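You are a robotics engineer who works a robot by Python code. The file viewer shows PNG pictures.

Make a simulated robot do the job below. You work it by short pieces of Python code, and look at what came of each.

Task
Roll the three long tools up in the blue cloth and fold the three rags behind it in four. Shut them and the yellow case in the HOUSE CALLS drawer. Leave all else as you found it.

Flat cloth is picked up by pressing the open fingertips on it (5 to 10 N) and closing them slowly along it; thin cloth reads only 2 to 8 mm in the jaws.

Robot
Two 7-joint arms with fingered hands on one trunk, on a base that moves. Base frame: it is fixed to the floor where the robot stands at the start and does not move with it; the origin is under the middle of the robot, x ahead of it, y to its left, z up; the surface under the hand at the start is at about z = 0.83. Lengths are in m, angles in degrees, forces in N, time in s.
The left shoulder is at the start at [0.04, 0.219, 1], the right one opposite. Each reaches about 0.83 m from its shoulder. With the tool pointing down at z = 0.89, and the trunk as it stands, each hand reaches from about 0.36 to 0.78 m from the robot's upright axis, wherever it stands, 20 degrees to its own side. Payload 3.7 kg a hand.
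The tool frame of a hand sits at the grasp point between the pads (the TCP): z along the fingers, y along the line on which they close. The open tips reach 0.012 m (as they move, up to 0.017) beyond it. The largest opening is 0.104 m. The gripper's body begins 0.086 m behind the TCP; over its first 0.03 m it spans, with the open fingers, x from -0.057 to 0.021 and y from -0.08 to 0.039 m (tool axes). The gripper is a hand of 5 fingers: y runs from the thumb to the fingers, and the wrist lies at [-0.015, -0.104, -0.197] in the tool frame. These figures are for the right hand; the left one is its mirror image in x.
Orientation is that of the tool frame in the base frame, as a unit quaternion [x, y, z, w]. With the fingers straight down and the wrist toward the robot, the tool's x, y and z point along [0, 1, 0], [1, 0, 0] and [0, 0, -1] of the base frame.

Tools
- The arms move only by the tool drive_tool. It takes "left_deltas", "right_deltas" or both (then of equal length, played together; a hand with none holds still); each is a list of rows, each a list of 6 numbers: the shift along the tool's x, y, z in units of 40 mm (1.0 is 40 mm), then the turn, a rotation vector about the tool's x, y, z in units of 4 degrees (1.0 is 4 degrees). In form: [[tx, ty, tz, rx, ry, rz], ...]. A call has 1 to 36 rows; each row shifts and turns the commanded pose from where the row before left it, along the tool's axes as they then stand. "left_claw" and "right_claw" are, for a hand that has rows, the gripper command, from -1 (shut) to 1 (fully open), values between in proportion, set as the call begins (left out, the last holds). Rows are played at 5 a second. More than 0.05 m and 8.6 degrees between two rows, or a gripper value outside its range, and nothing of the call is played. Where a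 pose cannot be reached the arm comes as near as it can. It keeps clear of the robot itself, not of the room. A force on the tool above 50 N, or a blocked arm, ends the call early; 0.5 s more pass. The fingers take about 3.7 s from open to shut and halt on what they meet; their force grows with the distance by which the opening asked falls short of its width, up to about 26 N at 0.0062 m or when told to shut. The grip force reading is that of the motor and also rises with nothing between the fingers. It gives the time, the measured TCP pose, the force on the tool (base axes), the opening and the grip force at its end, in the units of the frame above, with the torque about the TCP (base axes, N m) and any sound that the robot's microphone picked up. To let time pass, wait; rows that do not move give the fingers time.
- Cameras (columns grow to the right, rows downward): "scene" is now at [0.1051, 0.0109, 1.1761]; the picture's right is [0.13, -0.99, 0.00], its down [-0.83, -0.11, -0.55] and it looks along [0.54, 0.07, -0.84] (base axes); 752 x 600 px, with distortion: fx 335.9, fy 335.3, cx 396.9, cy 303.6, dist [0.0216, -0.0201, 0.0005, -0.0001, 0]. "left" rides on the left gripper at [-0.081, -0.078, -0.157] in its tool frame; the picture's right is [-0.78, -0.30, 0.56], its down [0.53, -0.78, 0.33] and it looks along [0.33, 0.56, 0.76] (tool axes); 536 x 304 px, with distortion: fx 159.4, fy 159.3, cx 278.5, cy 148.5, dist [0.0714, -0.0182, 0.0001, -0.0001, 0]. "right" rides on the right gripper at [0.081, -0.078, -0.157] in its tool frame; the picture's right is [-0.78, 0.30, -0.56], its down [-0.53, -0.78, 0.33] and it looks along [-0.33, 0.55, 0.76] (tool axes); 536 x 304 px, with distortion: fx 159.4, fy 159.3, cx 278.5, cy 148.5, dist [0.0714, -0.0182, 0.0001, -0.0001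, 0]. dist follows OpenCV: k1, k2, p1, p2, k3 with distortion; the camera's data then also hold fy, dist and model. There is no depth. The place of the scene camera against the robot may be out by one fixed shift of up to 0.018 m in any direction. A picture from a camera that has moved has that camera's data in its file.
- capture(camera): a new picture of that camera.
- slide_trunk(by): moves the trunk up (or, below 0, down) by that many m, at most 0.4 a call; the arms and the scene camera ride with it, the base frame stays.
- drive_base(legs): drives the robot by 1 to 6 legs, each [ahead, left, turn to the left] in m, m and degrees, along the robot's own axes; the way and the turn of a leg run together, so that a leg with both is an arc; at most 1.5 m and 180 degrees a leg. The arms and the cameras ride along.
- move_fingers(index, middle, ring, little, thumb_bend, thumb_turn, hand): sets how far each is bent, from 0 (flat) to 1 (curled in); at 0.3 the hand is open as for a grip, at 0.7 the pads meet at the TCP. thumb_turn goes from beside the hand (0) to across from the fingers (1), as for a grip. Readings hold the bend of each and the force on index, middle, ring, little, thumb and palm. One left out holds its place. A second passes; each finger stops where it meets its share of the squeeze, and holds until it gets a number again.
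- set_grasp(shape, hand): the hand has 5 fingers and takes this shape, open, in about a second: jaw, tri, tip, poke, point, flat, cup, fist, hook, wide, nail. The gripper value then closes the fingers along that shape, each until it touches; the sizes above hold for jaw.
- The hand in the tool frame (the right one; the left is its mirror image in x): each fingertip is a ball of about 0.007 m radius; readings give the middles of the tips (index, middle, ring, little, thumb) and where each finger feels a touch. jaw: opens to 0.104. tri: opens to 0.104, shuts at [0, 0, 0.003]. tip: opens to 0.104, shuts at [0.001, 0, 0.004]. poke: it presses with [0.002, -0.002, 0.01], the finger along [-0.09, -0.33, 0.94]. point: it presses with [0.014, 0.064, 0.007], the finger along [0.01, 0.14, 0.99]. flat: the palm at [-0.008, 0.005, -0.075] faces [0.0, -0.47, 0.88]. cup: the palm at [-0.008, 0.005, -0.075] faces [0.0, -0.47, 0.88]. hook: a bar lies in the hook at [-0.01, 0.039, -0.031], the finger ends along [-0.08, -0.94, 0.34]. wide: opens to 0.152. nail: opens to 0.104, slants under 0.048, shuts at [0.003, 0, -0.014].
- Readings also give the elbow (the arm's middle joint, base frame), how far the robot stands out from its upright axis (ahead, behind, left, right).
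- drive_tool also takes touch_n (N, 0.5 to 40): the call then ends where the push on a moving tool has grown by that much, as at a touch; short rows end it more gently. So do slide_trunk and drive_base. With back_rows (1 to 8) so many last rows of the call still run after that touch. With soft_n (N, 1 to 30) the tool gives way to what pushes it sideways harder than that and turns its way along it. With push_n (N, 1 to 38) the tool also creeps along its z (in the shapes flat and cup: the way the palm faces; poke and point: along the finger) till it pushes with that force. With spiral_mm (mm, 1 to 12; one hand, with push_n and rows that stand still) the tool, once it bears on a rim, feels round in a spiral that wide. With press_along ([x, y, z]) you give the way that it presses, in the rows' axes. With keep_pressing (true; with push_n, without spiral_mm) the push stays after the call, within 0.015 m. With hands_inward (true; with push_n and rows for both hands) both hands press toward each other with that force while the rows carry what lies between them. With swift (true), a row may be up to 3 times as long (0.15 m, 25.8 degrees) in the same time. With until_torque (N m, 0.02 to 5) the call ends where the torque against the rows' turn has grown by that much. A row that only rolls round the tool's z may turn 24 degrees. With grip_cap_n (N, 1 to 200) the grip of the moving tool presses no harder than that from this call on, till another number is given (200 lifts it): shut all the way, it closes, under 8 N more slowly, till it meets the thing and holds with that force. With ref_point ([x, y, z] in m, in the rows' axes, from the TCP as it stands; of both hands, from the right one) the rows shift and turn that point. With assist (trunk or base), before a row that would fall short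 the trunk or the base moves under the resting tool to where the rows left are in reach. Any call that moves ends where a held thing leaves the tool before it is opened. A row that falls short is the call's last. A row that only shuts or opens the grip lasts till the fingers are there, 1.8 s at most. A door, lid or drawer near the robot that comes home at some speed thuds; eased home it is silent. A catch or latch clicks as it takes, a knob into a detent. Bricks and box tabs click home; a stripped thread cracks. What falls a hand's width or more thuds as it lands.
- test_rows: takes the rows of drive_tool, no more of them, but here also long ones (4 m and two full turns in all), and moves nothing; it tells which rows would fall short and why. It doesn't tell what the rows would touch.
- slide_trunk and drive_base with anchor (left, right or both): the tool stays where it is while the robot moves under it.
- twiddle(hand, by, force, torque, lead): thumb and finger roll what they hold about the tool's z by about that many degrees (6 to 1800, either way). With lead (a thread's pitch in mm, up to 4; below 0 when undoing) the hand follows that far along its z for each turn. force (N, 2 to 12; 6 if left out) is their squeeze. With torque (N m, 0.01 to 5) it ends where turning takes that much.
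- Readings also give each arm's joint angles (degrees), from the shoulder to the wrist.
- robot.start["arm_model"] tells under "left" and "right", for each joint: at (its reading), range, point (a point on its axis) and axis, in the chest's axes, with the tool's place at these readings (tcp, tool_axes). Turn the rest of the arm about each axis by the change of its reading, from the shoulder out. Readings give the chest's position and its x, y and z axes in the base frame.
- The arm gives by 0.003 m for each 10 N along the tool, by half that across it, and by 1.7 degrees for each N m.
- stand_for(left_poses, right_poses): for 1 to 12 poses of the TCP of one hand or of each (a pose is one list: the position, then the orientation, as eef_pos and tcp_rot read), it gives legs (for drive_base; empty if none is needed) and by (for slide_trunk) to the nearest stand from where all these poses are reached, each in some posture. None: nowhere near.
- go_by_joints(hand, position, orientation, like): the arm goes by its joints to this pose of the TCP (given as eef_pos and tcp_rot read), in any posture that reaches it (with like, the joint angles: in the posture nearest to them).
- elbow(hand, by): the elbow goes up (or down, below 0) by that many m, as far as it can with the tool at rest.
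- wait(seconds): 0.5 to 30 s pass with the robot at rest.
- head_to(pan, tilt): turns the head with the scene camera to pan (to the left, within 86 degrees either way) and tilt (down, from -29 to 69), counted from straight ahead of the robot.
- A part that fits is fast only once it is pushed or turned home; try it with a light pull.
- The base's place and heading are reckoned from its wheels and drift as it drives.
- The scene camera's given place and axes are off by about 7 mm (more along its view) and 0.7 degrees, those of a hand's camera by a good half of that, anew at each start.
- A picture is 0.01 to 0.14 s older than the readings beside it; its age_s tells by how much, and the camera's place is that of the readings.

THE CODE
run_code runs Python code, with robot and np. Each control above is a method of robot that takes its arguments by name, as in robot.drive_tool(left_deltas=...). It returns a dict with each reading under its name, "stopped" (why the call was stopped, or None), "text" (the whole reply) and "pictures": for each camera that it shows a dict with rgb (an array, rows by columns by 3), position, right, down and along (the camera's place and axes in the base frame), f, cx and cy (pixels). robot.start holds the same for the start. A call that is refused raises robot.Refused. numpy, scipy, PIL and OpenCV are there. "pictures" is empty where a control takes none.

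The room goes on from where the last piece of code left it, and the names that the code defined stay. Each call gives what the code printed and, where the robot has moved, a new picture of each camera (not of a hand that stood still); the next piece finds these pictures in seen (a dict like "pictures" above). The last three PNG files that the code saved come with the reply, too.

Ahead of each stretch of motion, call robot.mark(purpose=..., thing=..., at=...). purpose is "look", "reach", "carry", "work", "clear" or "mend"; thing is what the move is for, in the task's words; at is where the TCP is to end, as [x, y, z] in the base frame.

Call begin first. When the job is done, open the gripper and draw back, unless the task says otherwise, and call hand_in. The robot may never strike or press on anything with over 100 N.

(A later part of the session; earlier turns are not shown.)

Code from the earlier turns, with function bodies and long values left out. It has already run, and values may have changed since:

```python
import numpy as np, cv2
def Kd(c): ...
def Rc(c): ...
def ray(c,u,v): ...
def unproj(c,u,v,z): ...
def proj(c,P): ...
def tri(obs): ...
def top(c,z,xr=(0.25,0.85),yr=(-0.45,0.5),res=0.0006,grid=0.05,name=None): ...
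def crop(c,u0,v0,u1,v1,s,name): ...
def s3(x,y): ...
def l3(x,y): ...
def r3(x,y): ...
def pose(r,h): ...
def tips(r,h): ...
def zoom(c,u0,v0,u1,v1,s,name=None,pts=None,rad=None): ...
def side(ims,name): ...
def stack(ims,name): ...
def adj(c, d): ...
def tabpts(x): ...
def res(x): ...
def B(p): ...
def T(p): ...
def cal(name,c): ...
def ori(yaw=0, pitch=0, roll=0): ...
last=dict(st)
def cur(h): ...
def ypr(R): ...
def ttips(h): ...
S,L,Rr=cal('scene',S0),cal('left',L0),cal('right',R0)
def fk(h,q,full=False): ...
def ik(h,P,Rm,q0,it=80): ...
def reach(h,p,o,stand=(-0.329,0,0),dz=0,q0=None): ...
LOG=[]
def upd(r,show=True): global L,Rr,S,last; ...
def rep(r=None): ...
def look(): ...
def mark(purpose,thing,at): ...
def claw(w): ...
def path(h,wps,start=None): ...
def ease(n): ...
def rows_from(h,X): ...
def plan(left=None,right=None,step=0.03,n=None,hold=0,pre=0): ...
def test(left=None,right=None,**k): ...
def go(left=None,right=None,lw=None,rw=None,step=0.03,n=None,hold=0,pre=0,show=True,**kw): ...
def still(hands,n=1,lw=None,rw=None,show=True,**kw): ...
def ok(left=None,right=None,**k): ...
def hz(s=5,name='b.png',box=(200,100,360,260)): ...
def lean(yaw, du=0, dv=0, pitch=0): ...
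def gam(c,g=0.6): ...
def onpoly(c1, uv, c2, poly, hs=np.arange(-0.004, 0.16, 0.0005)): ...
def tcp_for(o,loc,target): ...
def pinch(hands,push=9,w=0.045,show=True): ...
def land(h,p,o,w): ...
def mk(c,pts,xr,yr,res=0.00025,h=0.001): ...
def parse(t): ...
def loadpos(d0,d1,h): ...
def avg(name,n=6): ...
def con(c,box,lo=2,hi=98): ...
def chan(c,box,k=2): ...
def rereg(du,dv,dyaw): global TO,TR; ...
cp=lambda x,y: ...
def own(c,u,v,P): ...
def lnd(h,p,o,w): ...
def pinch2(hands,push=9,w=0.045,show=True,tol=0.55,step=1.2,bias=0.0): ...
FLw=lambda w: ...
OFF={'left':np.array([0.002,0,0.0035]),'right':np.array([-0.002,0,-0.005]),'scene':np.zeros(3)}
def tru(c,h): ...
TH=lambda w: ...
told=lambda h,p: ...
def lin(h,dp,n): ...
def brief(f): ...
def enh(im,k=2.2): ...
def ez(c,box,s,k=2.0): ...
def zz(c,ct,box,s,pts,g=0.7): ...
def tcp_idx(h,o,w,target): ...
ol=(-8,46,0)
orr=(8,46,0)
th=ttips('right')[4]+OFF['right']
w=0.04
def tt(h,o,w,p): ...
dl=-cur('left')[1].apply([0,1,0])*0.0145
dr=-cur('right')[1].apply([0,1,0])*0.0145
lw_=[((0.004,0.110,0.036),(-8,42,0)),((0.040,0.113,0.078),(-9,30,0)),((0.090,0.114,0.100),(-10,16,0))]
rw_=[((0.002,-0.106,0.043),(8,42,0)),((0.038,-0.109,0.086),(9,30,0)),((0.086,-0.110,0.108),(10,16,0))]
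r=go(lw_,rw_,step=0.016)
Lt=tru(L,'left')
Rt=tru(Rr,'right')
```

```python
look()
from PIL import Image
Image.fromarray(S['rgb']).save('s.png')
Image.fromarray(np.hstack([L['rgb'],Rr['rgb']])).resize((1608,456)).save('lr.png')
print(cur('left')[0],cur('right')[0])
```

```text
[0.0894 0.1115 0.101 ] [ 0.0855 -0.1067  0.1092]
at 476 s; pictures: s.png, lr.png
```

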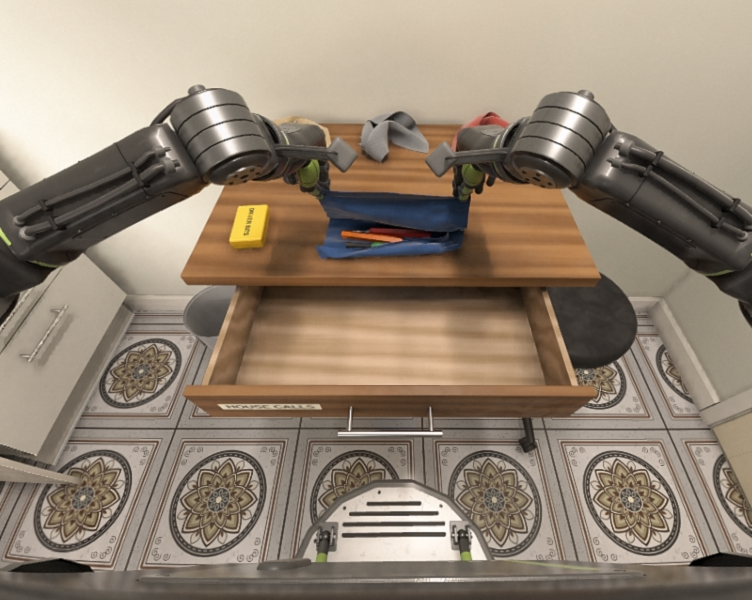

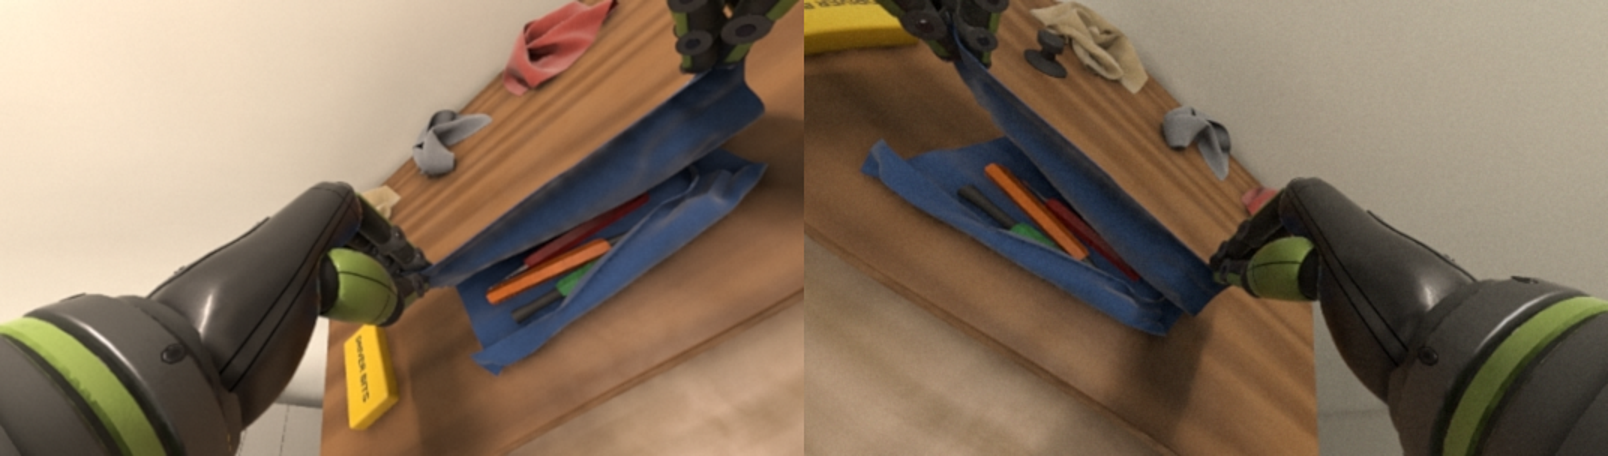

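```python
S=avg('scene',6);L=avg('left',6);Rr=avg('right',6)
ez(S,(300,170,490,280),8,1.5).save('a.png')
side([ez(L,(270,20,520,270),3,1.5),ez(Rr,(20,20,300,240),3,1.5)],'b.png')
top(gam(S,0.8),0.008,(-0.02,0.22),(-0.2,0.2),res=0.0003,grid=0.02,name='c.png')
```

```text
at 476 s; pictures: a.png, b.png, c.png
```

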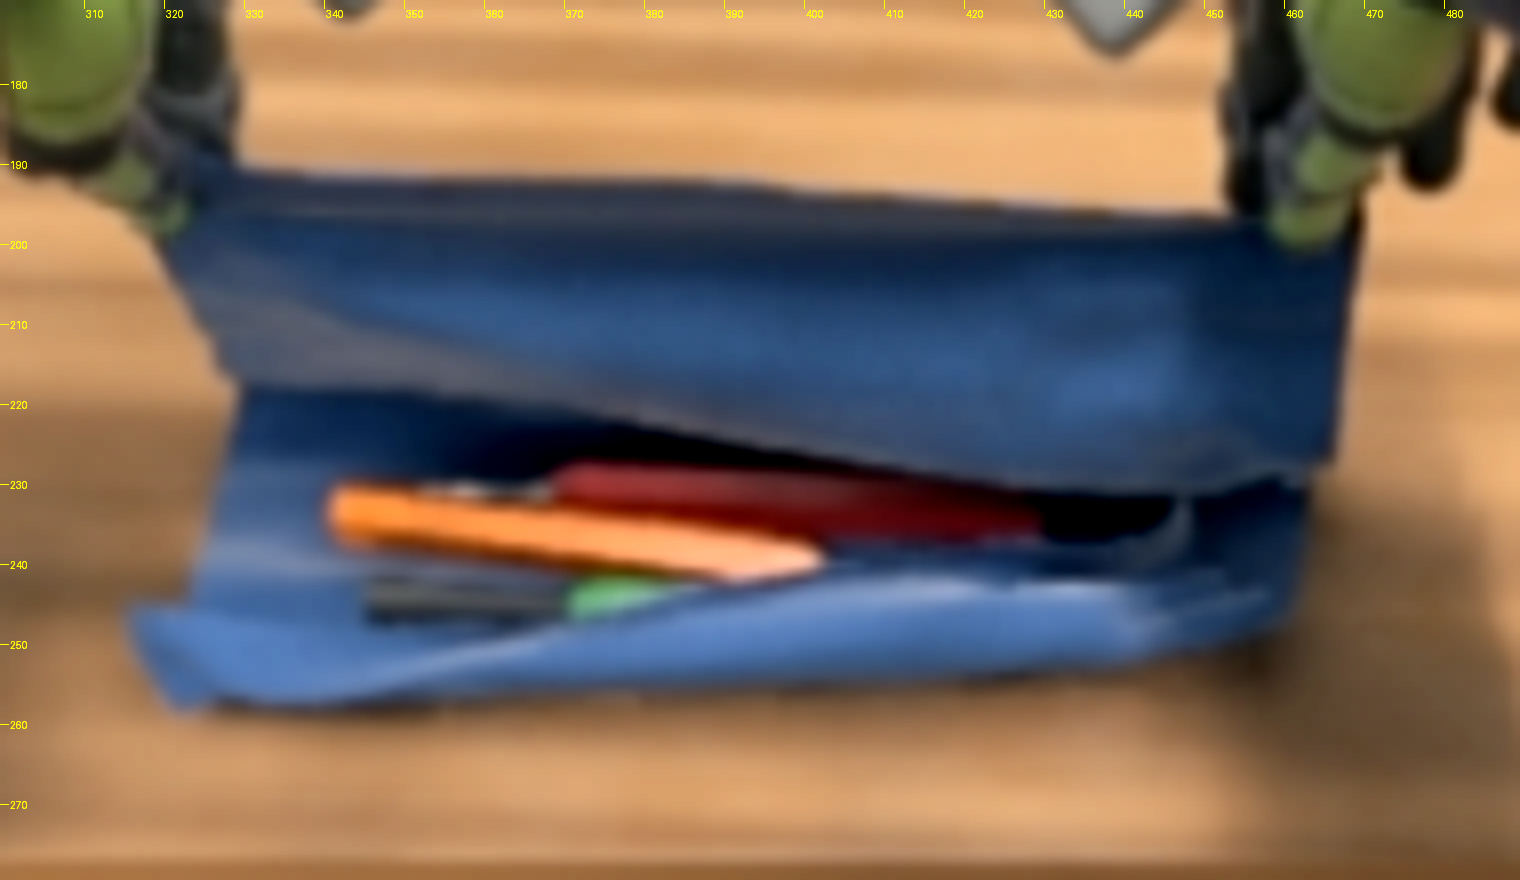

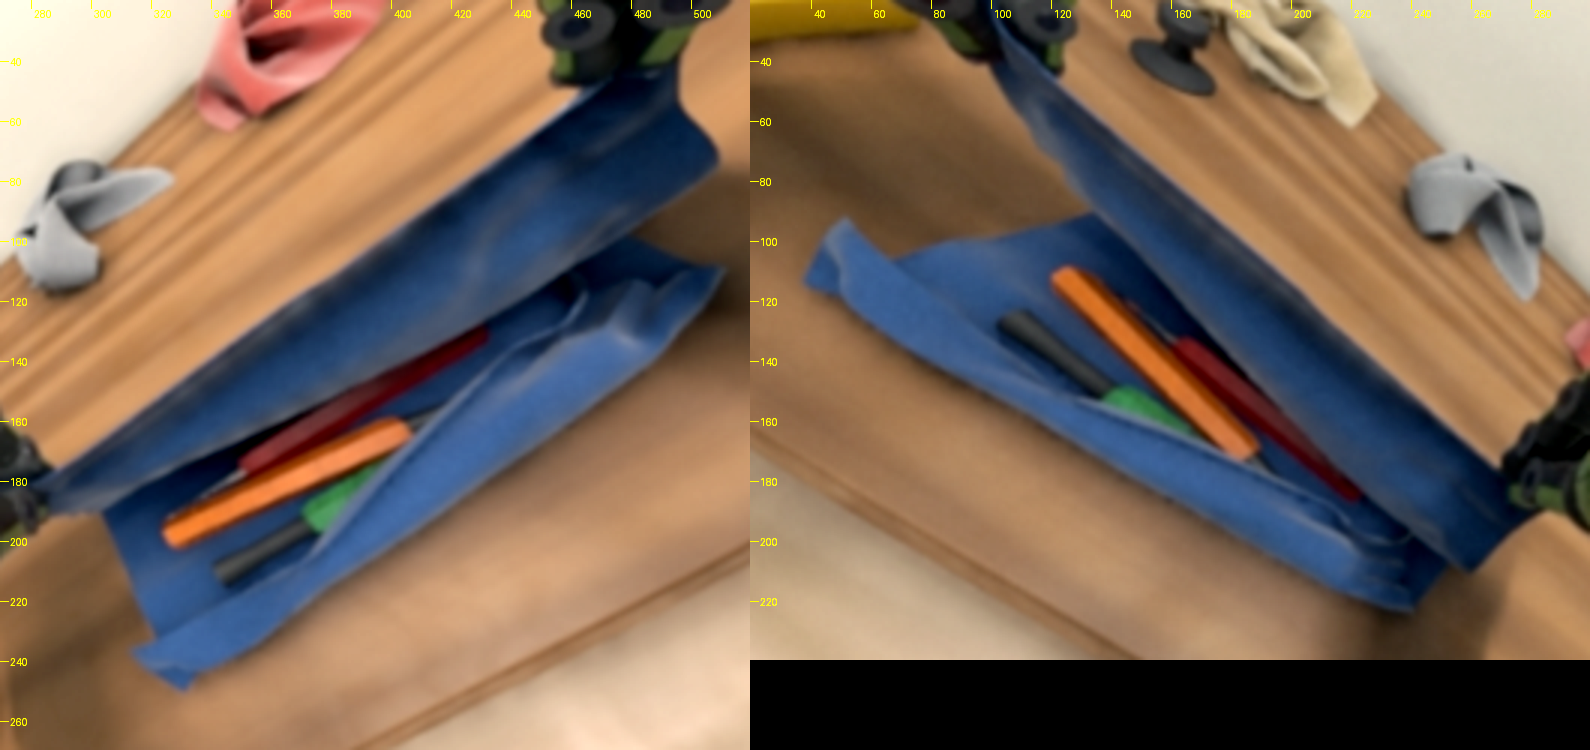

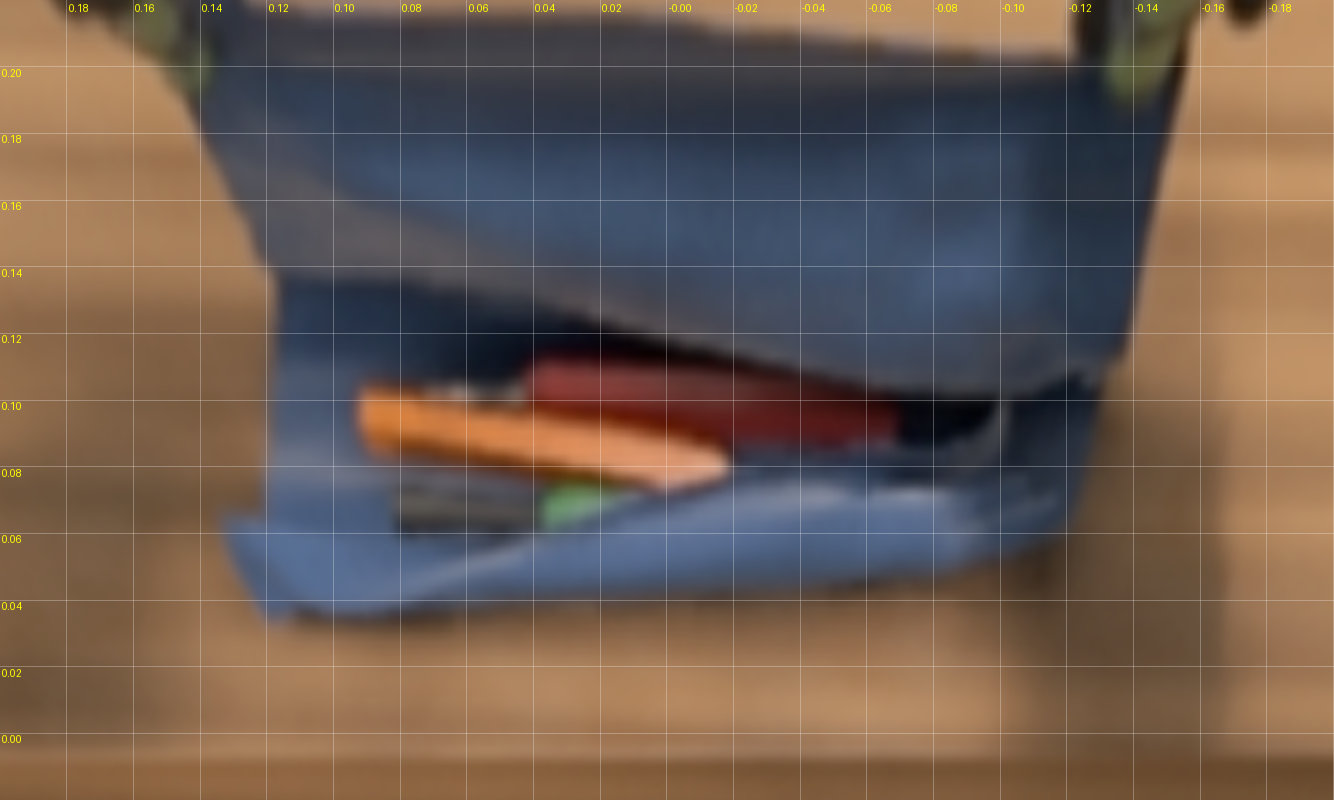

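```python
Lt=tru(L,'left');Rt=tru(Rr,'right')
P={'near corner L':[(S,316,245.3),(Lt,314,237),(Rt,52,92)],
'near fold L end':[(S,322,258),(Lt,331,250),(Rt,38,114)],
'orange L end':[(S,341,233.5),(Lt,325,197),(Rt,123,111)],
'orange handle R':[(S,401,239),(Lt,405,162),(Rt,186,170)],
'green blade end':[(S,345.5,244.5),(Lt,342,211),(Rt,105,125)],
'green handle L':[(S,371,244.5),(Lt,373,192),(Rt,141,152)],
'red handle L':[(S,369,230),(Lt,350,176),(Rt,162,134)],
'red R':[(S,429,235),(Lt,432,131),(Rt,222,185)],
'fold R end':[(S,460,247),(Lt,511,109),(Rt,240,223)],
'belly R end':[(S,466,227),(Lt,509,74),(Rt,260,210)]}
for k,v in P.items(): print(k,tri(v))
side([ez(L,(380,85,520,190),7,2.0),ez(Rr,(160,140,280,235),7,2.0)],'b.png')
side([ez(L,(295,160,410,260),7,2.0),ez(Rr,(30,80,180,190),6,2.0)],'a.png')
for h in ('left','right'): print(h,last[h+'_force'] if h+'_force' in last else None, last[h+'_width'], ttips(h))
print([k for k in last.keys()])
```

```text
near corner L (array([0.0584, 0.1313, 0.0155]), [0.0011, 0.0015, 0.0023])
near fold L end (array([0.0394, 0.121 , 0.0037]), [0.0011, 0.0011, 0.0013])
orange L end (array([0.0966, 0.0922, 0.0078]), [0.001, 0.0015, 0.001])
orange handle R (array([ 0.0729, -0.0158,  0.0165]), [0.0003, 0.0009, 0.001])
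green blade end (array([0.0665, 0.0818, 0.0098]), [0.001, 0.0005, 0.0009])
green handle L (array([0.0643, 0.0358, 0.0111]), [0.0007, 0.0009, 0.0007])
red handle L (array([0.1   , 0.0423, 0.0117]), [0.0009, 0.0008, 0.0004])
red R (array([ 0.0897, -0.0661,  0.0104]), [0.0007, 0.0007, 0.001])
fold R end (array([ 0.061 , -0.119 ,  0.0097]), [0.0006, 0.0009, 0.0009])
belly R end (array([ 0.0715, -0.1243,  0.0468]), [0.0009, 0.0012, 0.001])
left None 0.0 [[0.089  0.1054 0.0988]
 [0.0906 0.1235 0.0973]
 [0.0936 0.1394 0.1006]
 [0.0952 0.1539 0.113 ]
 [0.0839 0.114  0.0969]]
right None 0.0 [[ 0.0872 -0.0999  0.1057]
 [ 0.0918 -0.1175  0.1046]
 [ 0.0901 -0.133   0.1089]
 [ 0.0925 -0.1497  0.1217]
 [ 0.0818 -0.1088  0.104 ]]
['stopped', 'text', 't', 'left_eef_pos', 'left_tcp_rot', 'left_wrist_force', 'left_wrist_torque', 'left_width', 'left_finger_force', 'left_shape', 'left_bend', 'left_finger forces', 'left_fingertips', 'left_joint angles', 'left_elbow', 'right_eef_pos', 'right_tcp_rot', 'right_wrist_force', 'right_wrist_torque', 'right_width', 'right_finger_force', 'right_shape', 'right_bend', 'right_finger forces', 'right_fingertips', 'right_joint angles', 'right_elbow', 'trunk travel left (down, up)', 'robot x, y, heading', 'stands out', 'chest position', 'chest axes', 'head pan, tilt', 'pictures', 'arm_model', 'taken', "left joints allow a turn about the tool's z of", "right joints allow a turn about the tool's z of", 'right_touch', 'stopped in row 8 (right hand)', 'left_mean force', 'left_touch', 'right_mean force', 'stopped in row 9 (right hand)', 'left hand out of reach, approached as far as the arm can', 'stopped in row 11 (left hand)', 'stopped in row 5 (right hand)', 'stopped in row 2 (right hand)', 'stopped in row 3 (right hand)']
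at 476 s; pictures: b.png, a.png
```

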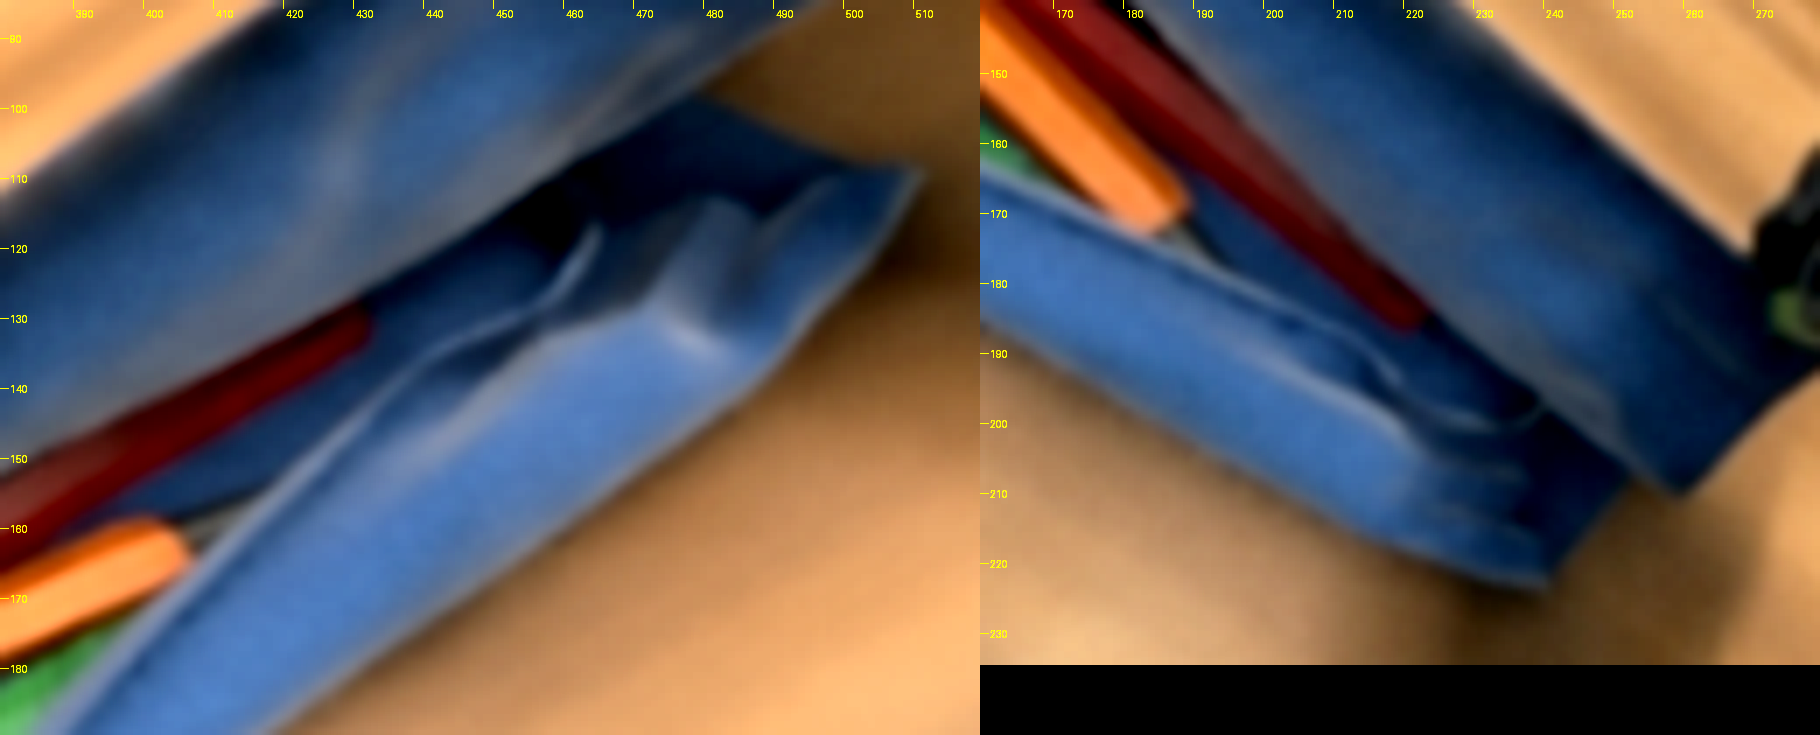

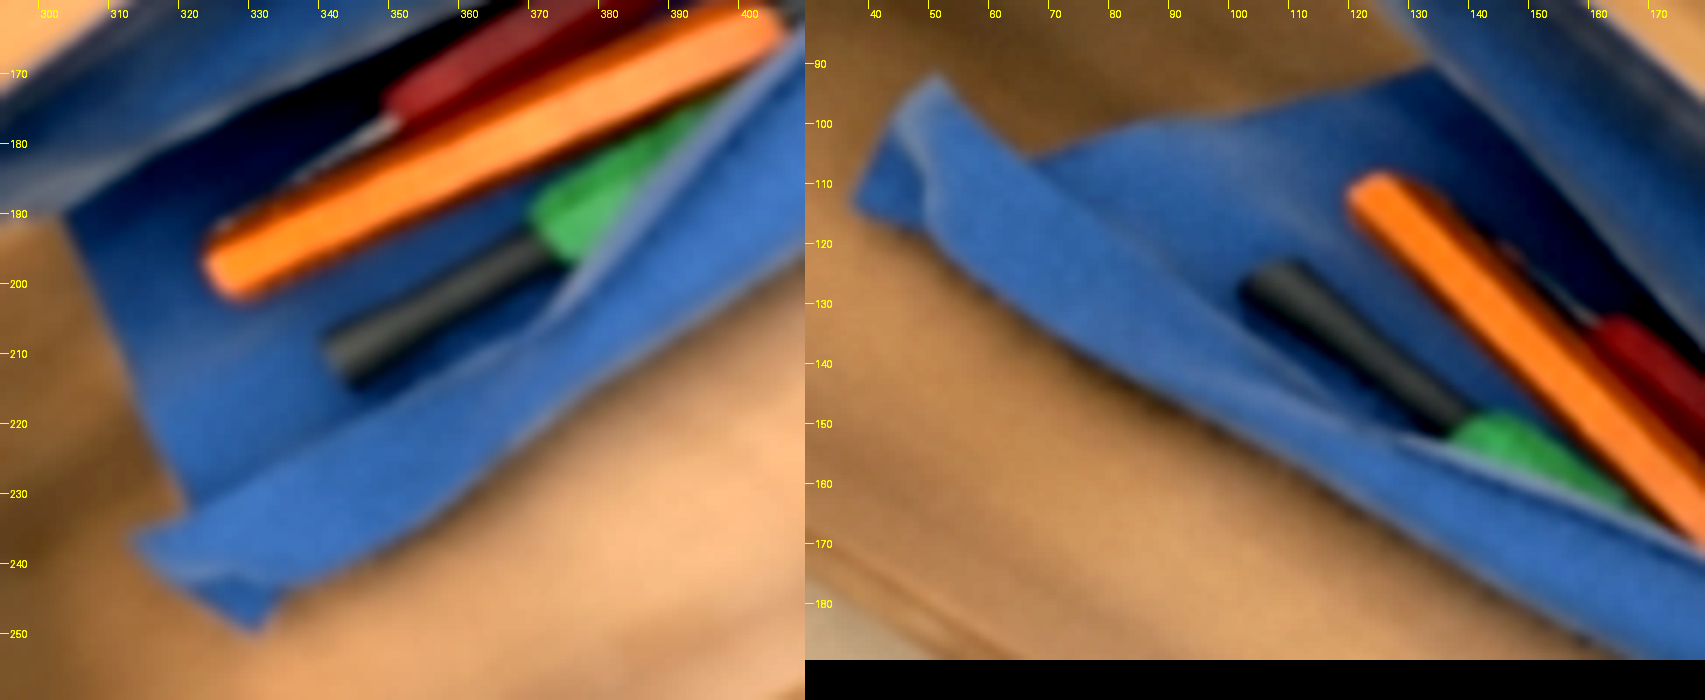

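```python
def WP(h,pts,yaw,v):
    return [(told(h,(u,v,z)),(yaw,p,0)) for u,z,p in pts]
Lw=WP('left',[(0.078,0.112,16),(0.047,0.097,18),(0.022,0.066,20),(0.012,0.036,22),(0.014,0.017,22)],-8,0.109)
Rw=WP('right',[(0.072,0.112,16),(0.041,0.097,18),(0.017,0.066,20),(0.008,0.036,22),(0.012,0.017,22)],8,-0.1055)
if ok(Lw,Rw,step=0.015):
    mark('work','blue cloth',Lw[-1][0])
    go(Lw,Rw,step=0.015,hold=1)
    S=avg('scene',4);L=avg('left',4);Rr=avg('right',4)
    ez(S,(290,190,490,300),7,1.5).save('a.png')
    side([ez(L,(230,0,500,230),3,1.5),ez(Rr,(40,0,310,230),3,1.5)],'b.png')
```

```text
t479.2 L [0.0129 0.1103 0.0133] [-8.4 21.7  0.1] F [ 0.2 -2.4  0.8] w 0.0 g 26.4 ff [0.0, 0.1, 0.1, 0.0, 0.0, 0.1] q [ 59  46 -77 129  11 -77  75]
 t479.2 R [ 0.0146 -0.1067  0.0214] [ 7.6 21.8  0.1] F [-0.3  2.8  0.4] w 0.0 g 26.4 ff [0.0, 0.0, 0.1, 0.0, 0.0, 0.0] q [ 55  44 -71 129  11 -79  72]
   left joints allow a turn about the tool's z of : [250.0, -50.0]
   right joints allow a turn about the tool's z of : [40.0, -250.0]
at 479 s; pictures: scene, right, left, a.png, b.png
```

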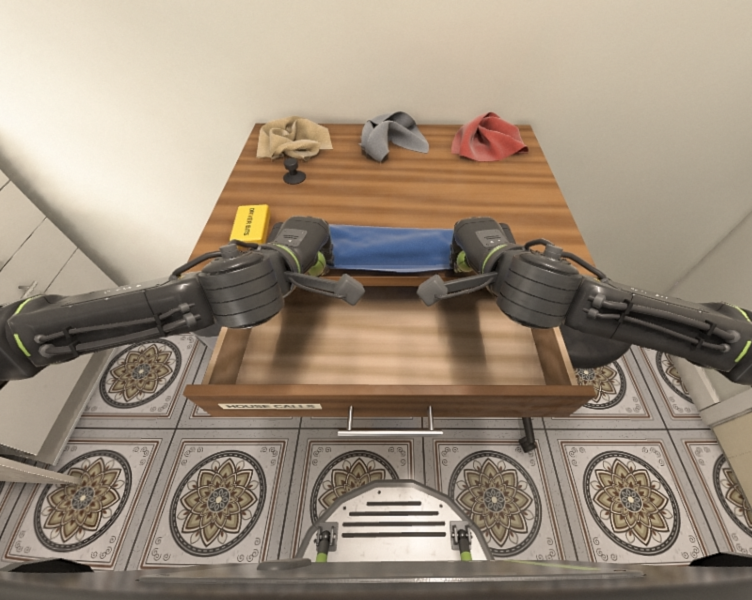

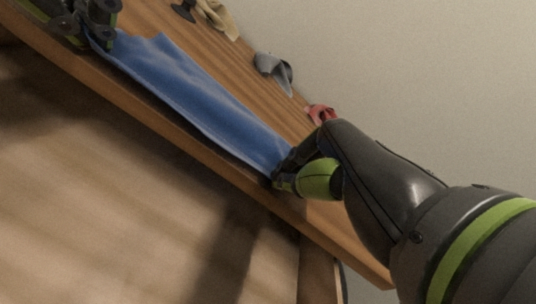

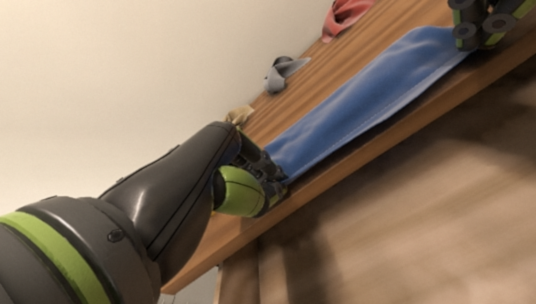

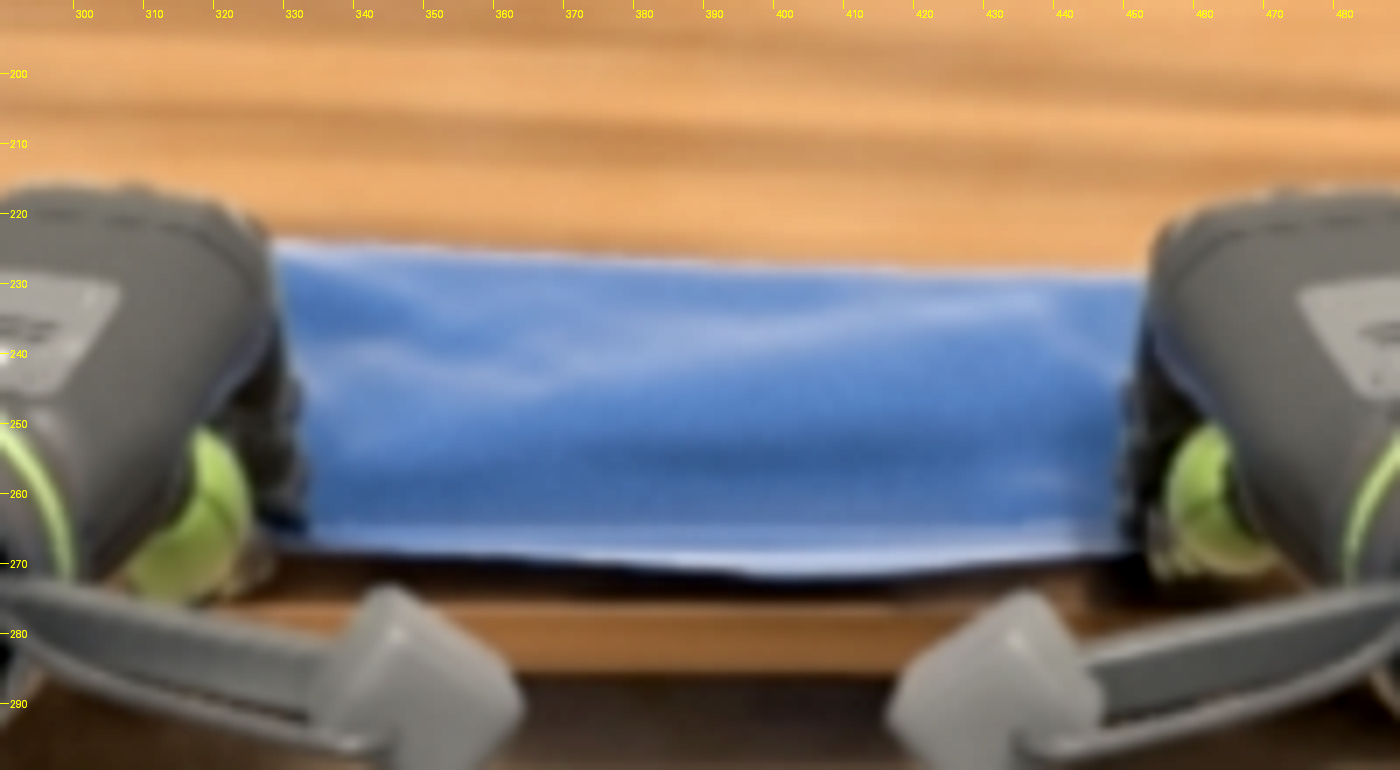

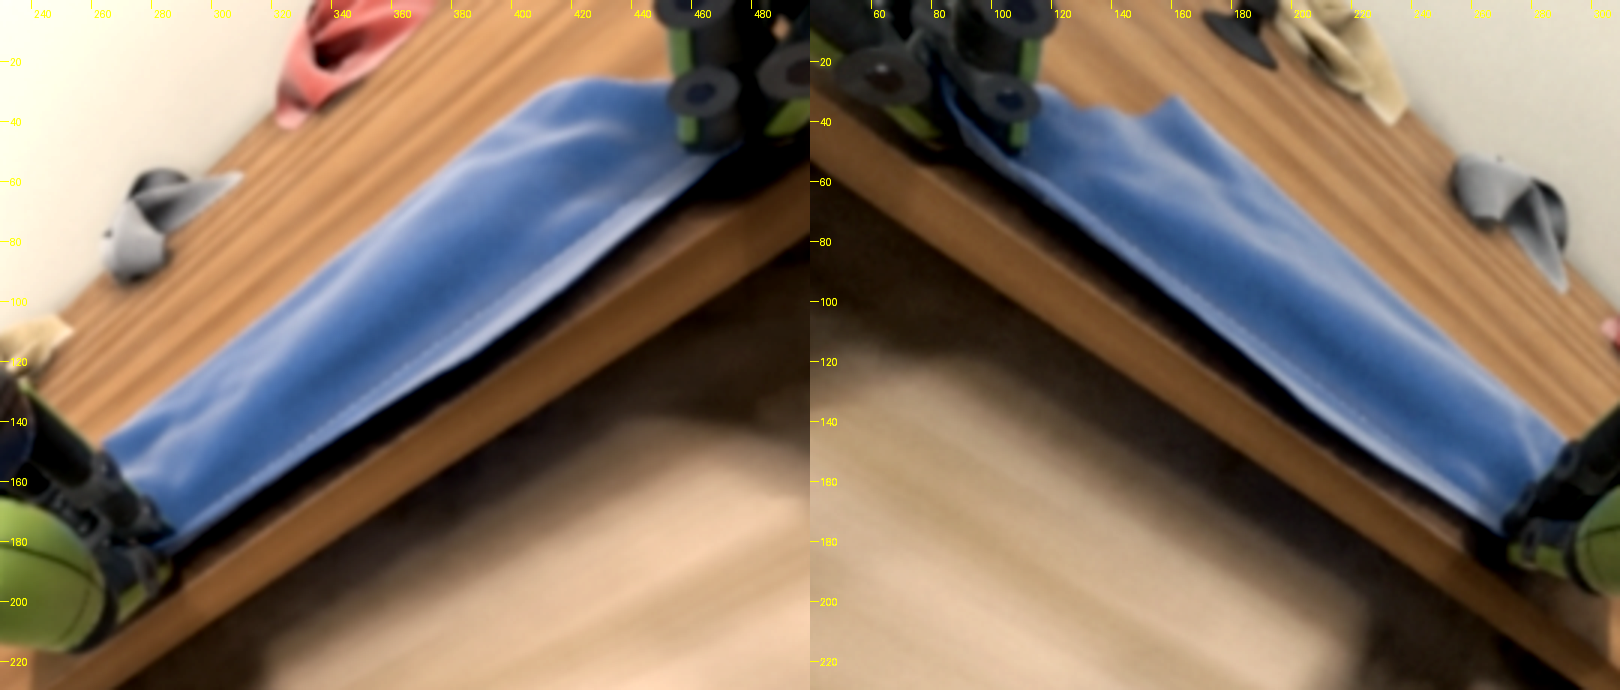

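```python
Lw=WP('left',[(0.020,0.0138,22),(0.035,0.0138,22),(0.055,0.0145,22)],-8,0.1100)
Rw=WP('right',[(0.019,0.0142,22),(0.034,0.0142,22),(0.052,0.015,22)],8,-0.1065)
mark('work','blue cloth',Lw[-1][0])
go(Lw,Rw,step=0.006,hold=1,touch_n=5)
S=avg('scene',4);L=avg('left',4);Rr=avg('right',4)
ez(S,(290,190,490,300),7,1.5).save('a.png')
side([ez(L,(230,0,500,230),3,1.5),ez(Rr,(40,0,310,230),3,1.5)],'b.png')
```

```text
t482.3 L [0.0527 0.1104 0.0108] [-8.1 22.2 -0.1] F [-0.1 -2.8  0.4] w 0.0 g 25.9 ff [0.0, 0.0, 0.1, 0.0, 0.0, 0.1] q [ 60  44 -76 121  13 -72  73]
 t482.3 R [ 0.054  -0.1068  0.0198] [ 7.9 21.9 -0.2] F [0.  2.9 0.7] w 0.0 g 26.1 ff [0.0, 0.1, 0.0, 0.0, 0.0, 0.0] q [ 57  42 -70 121  14 -74  68]
   left joints allow a turn about the tool's z of : [60.0, -100.0]
   right joints allow a turn about the tool's z of : [100.0, -240.0]
at 482 s; pictures: scene, right, left, a.png, b.png
```

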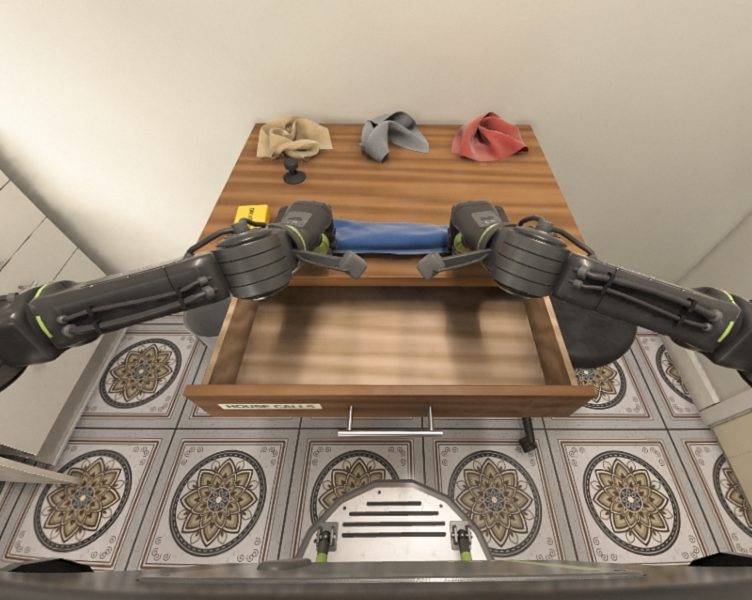

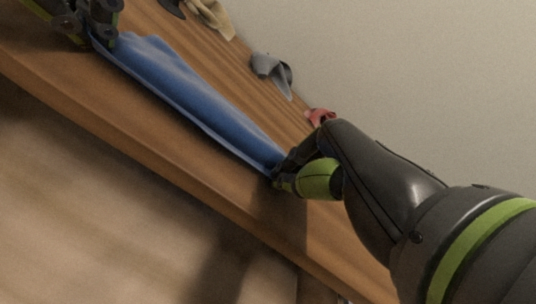

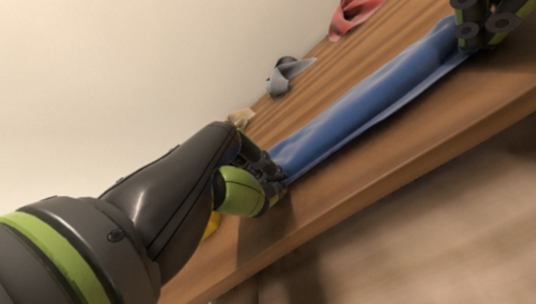

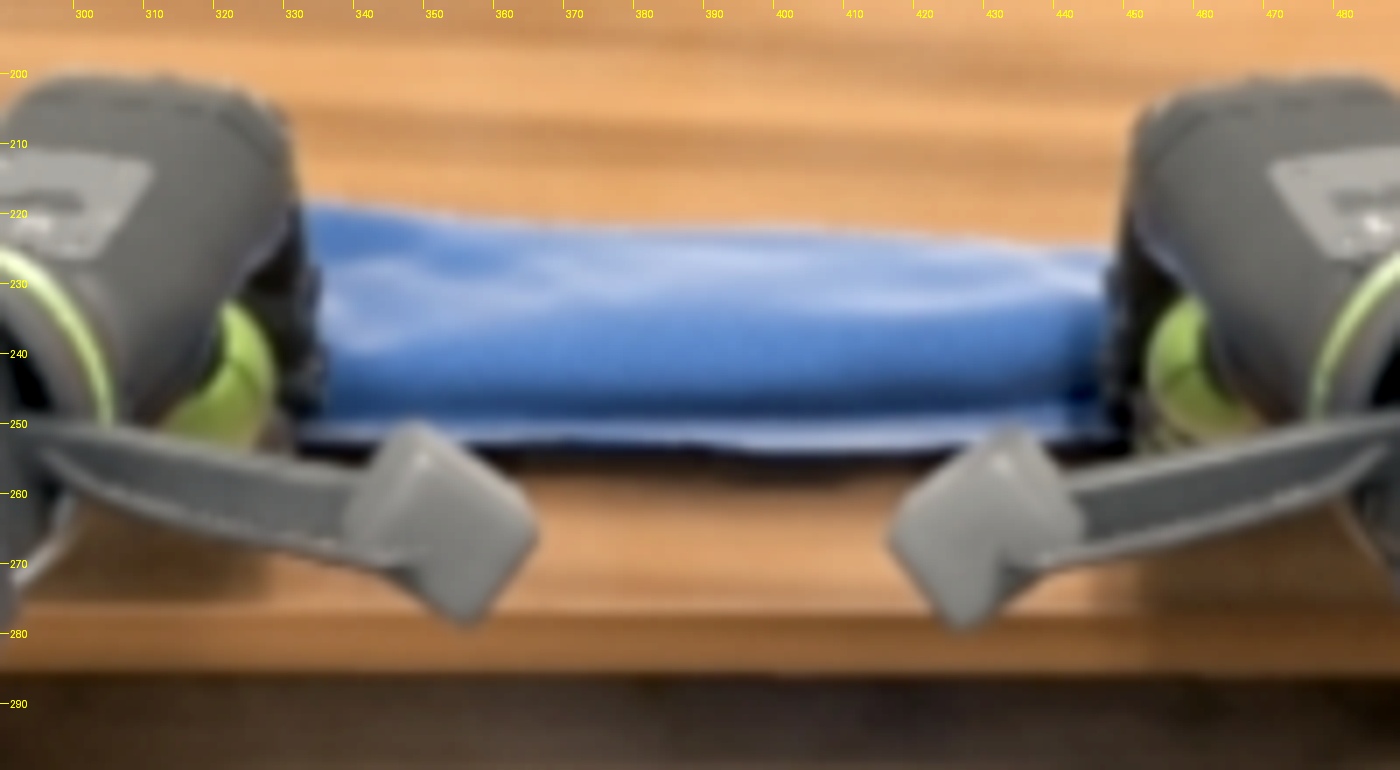

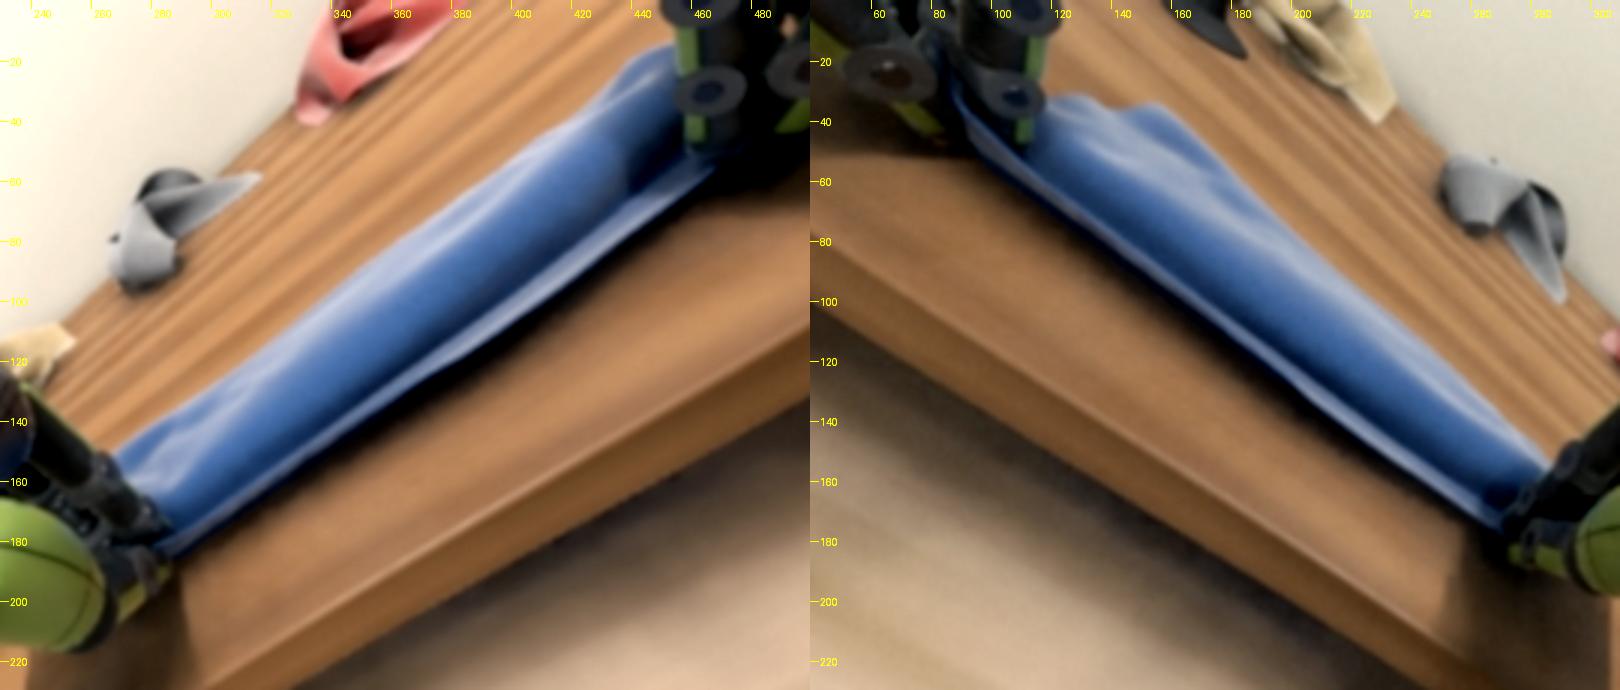

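```python
Lw=WP('left',[(0.063,0.015,22),(0.069,0.026,21),(0.088,0.040,19),(0.108,0.075,16),(0.118,0.108,14)],-8,0.1100)
Rw=WP('right',[(0.059,0.0155,22),(0.064,0.027,21),(0.082,0.041,19),(0.101,0.076,16),(0.111,0.110,14)],8,-0.1065)
mark('work','blue cloth',Lw[-1][0])
go(Lw,Rw,step=0.010,hold=1)
S=avg('scene',4);L=avg('left',4);Rr=avg('right',4)
ez(S,(290,160,490,280),7,1.5).save('a.png')
side([ez(L,(270,20,520,270),3,1.5),ez(Rr,(20,20,300,270),3,1.5)],'b.png')
```

```text
t486.0 L [0.1151 0.1097 0.1049] [-7.9 14.   0. ] F [ 0.2 -2.7  0.1] w 0.0 g 25.5 ff [0.0, 0.0, 0.1, 0.0, 0.1, 0.0] q [ 77  37 -70 105  40 -75  57]
 t486.0 R [ 0.1121 -0.1064  0.1151] [ 8.3 13.9  0.1] F [-0.1  2.7  0.2] w 0.0 g 26.2 ff [0.0, 0.1, 0.0, 0.0, 0.0, 0.0] q [ 74  35 -64 105  39 -79  54]
   left joints allow a turn about the tool's z of : [160.0, -140.0]
   right joints allow a turn about the tool's z of : [140.0, -160.0]
at 486 s; pictures: scene, right, left, a.png, b.png
```

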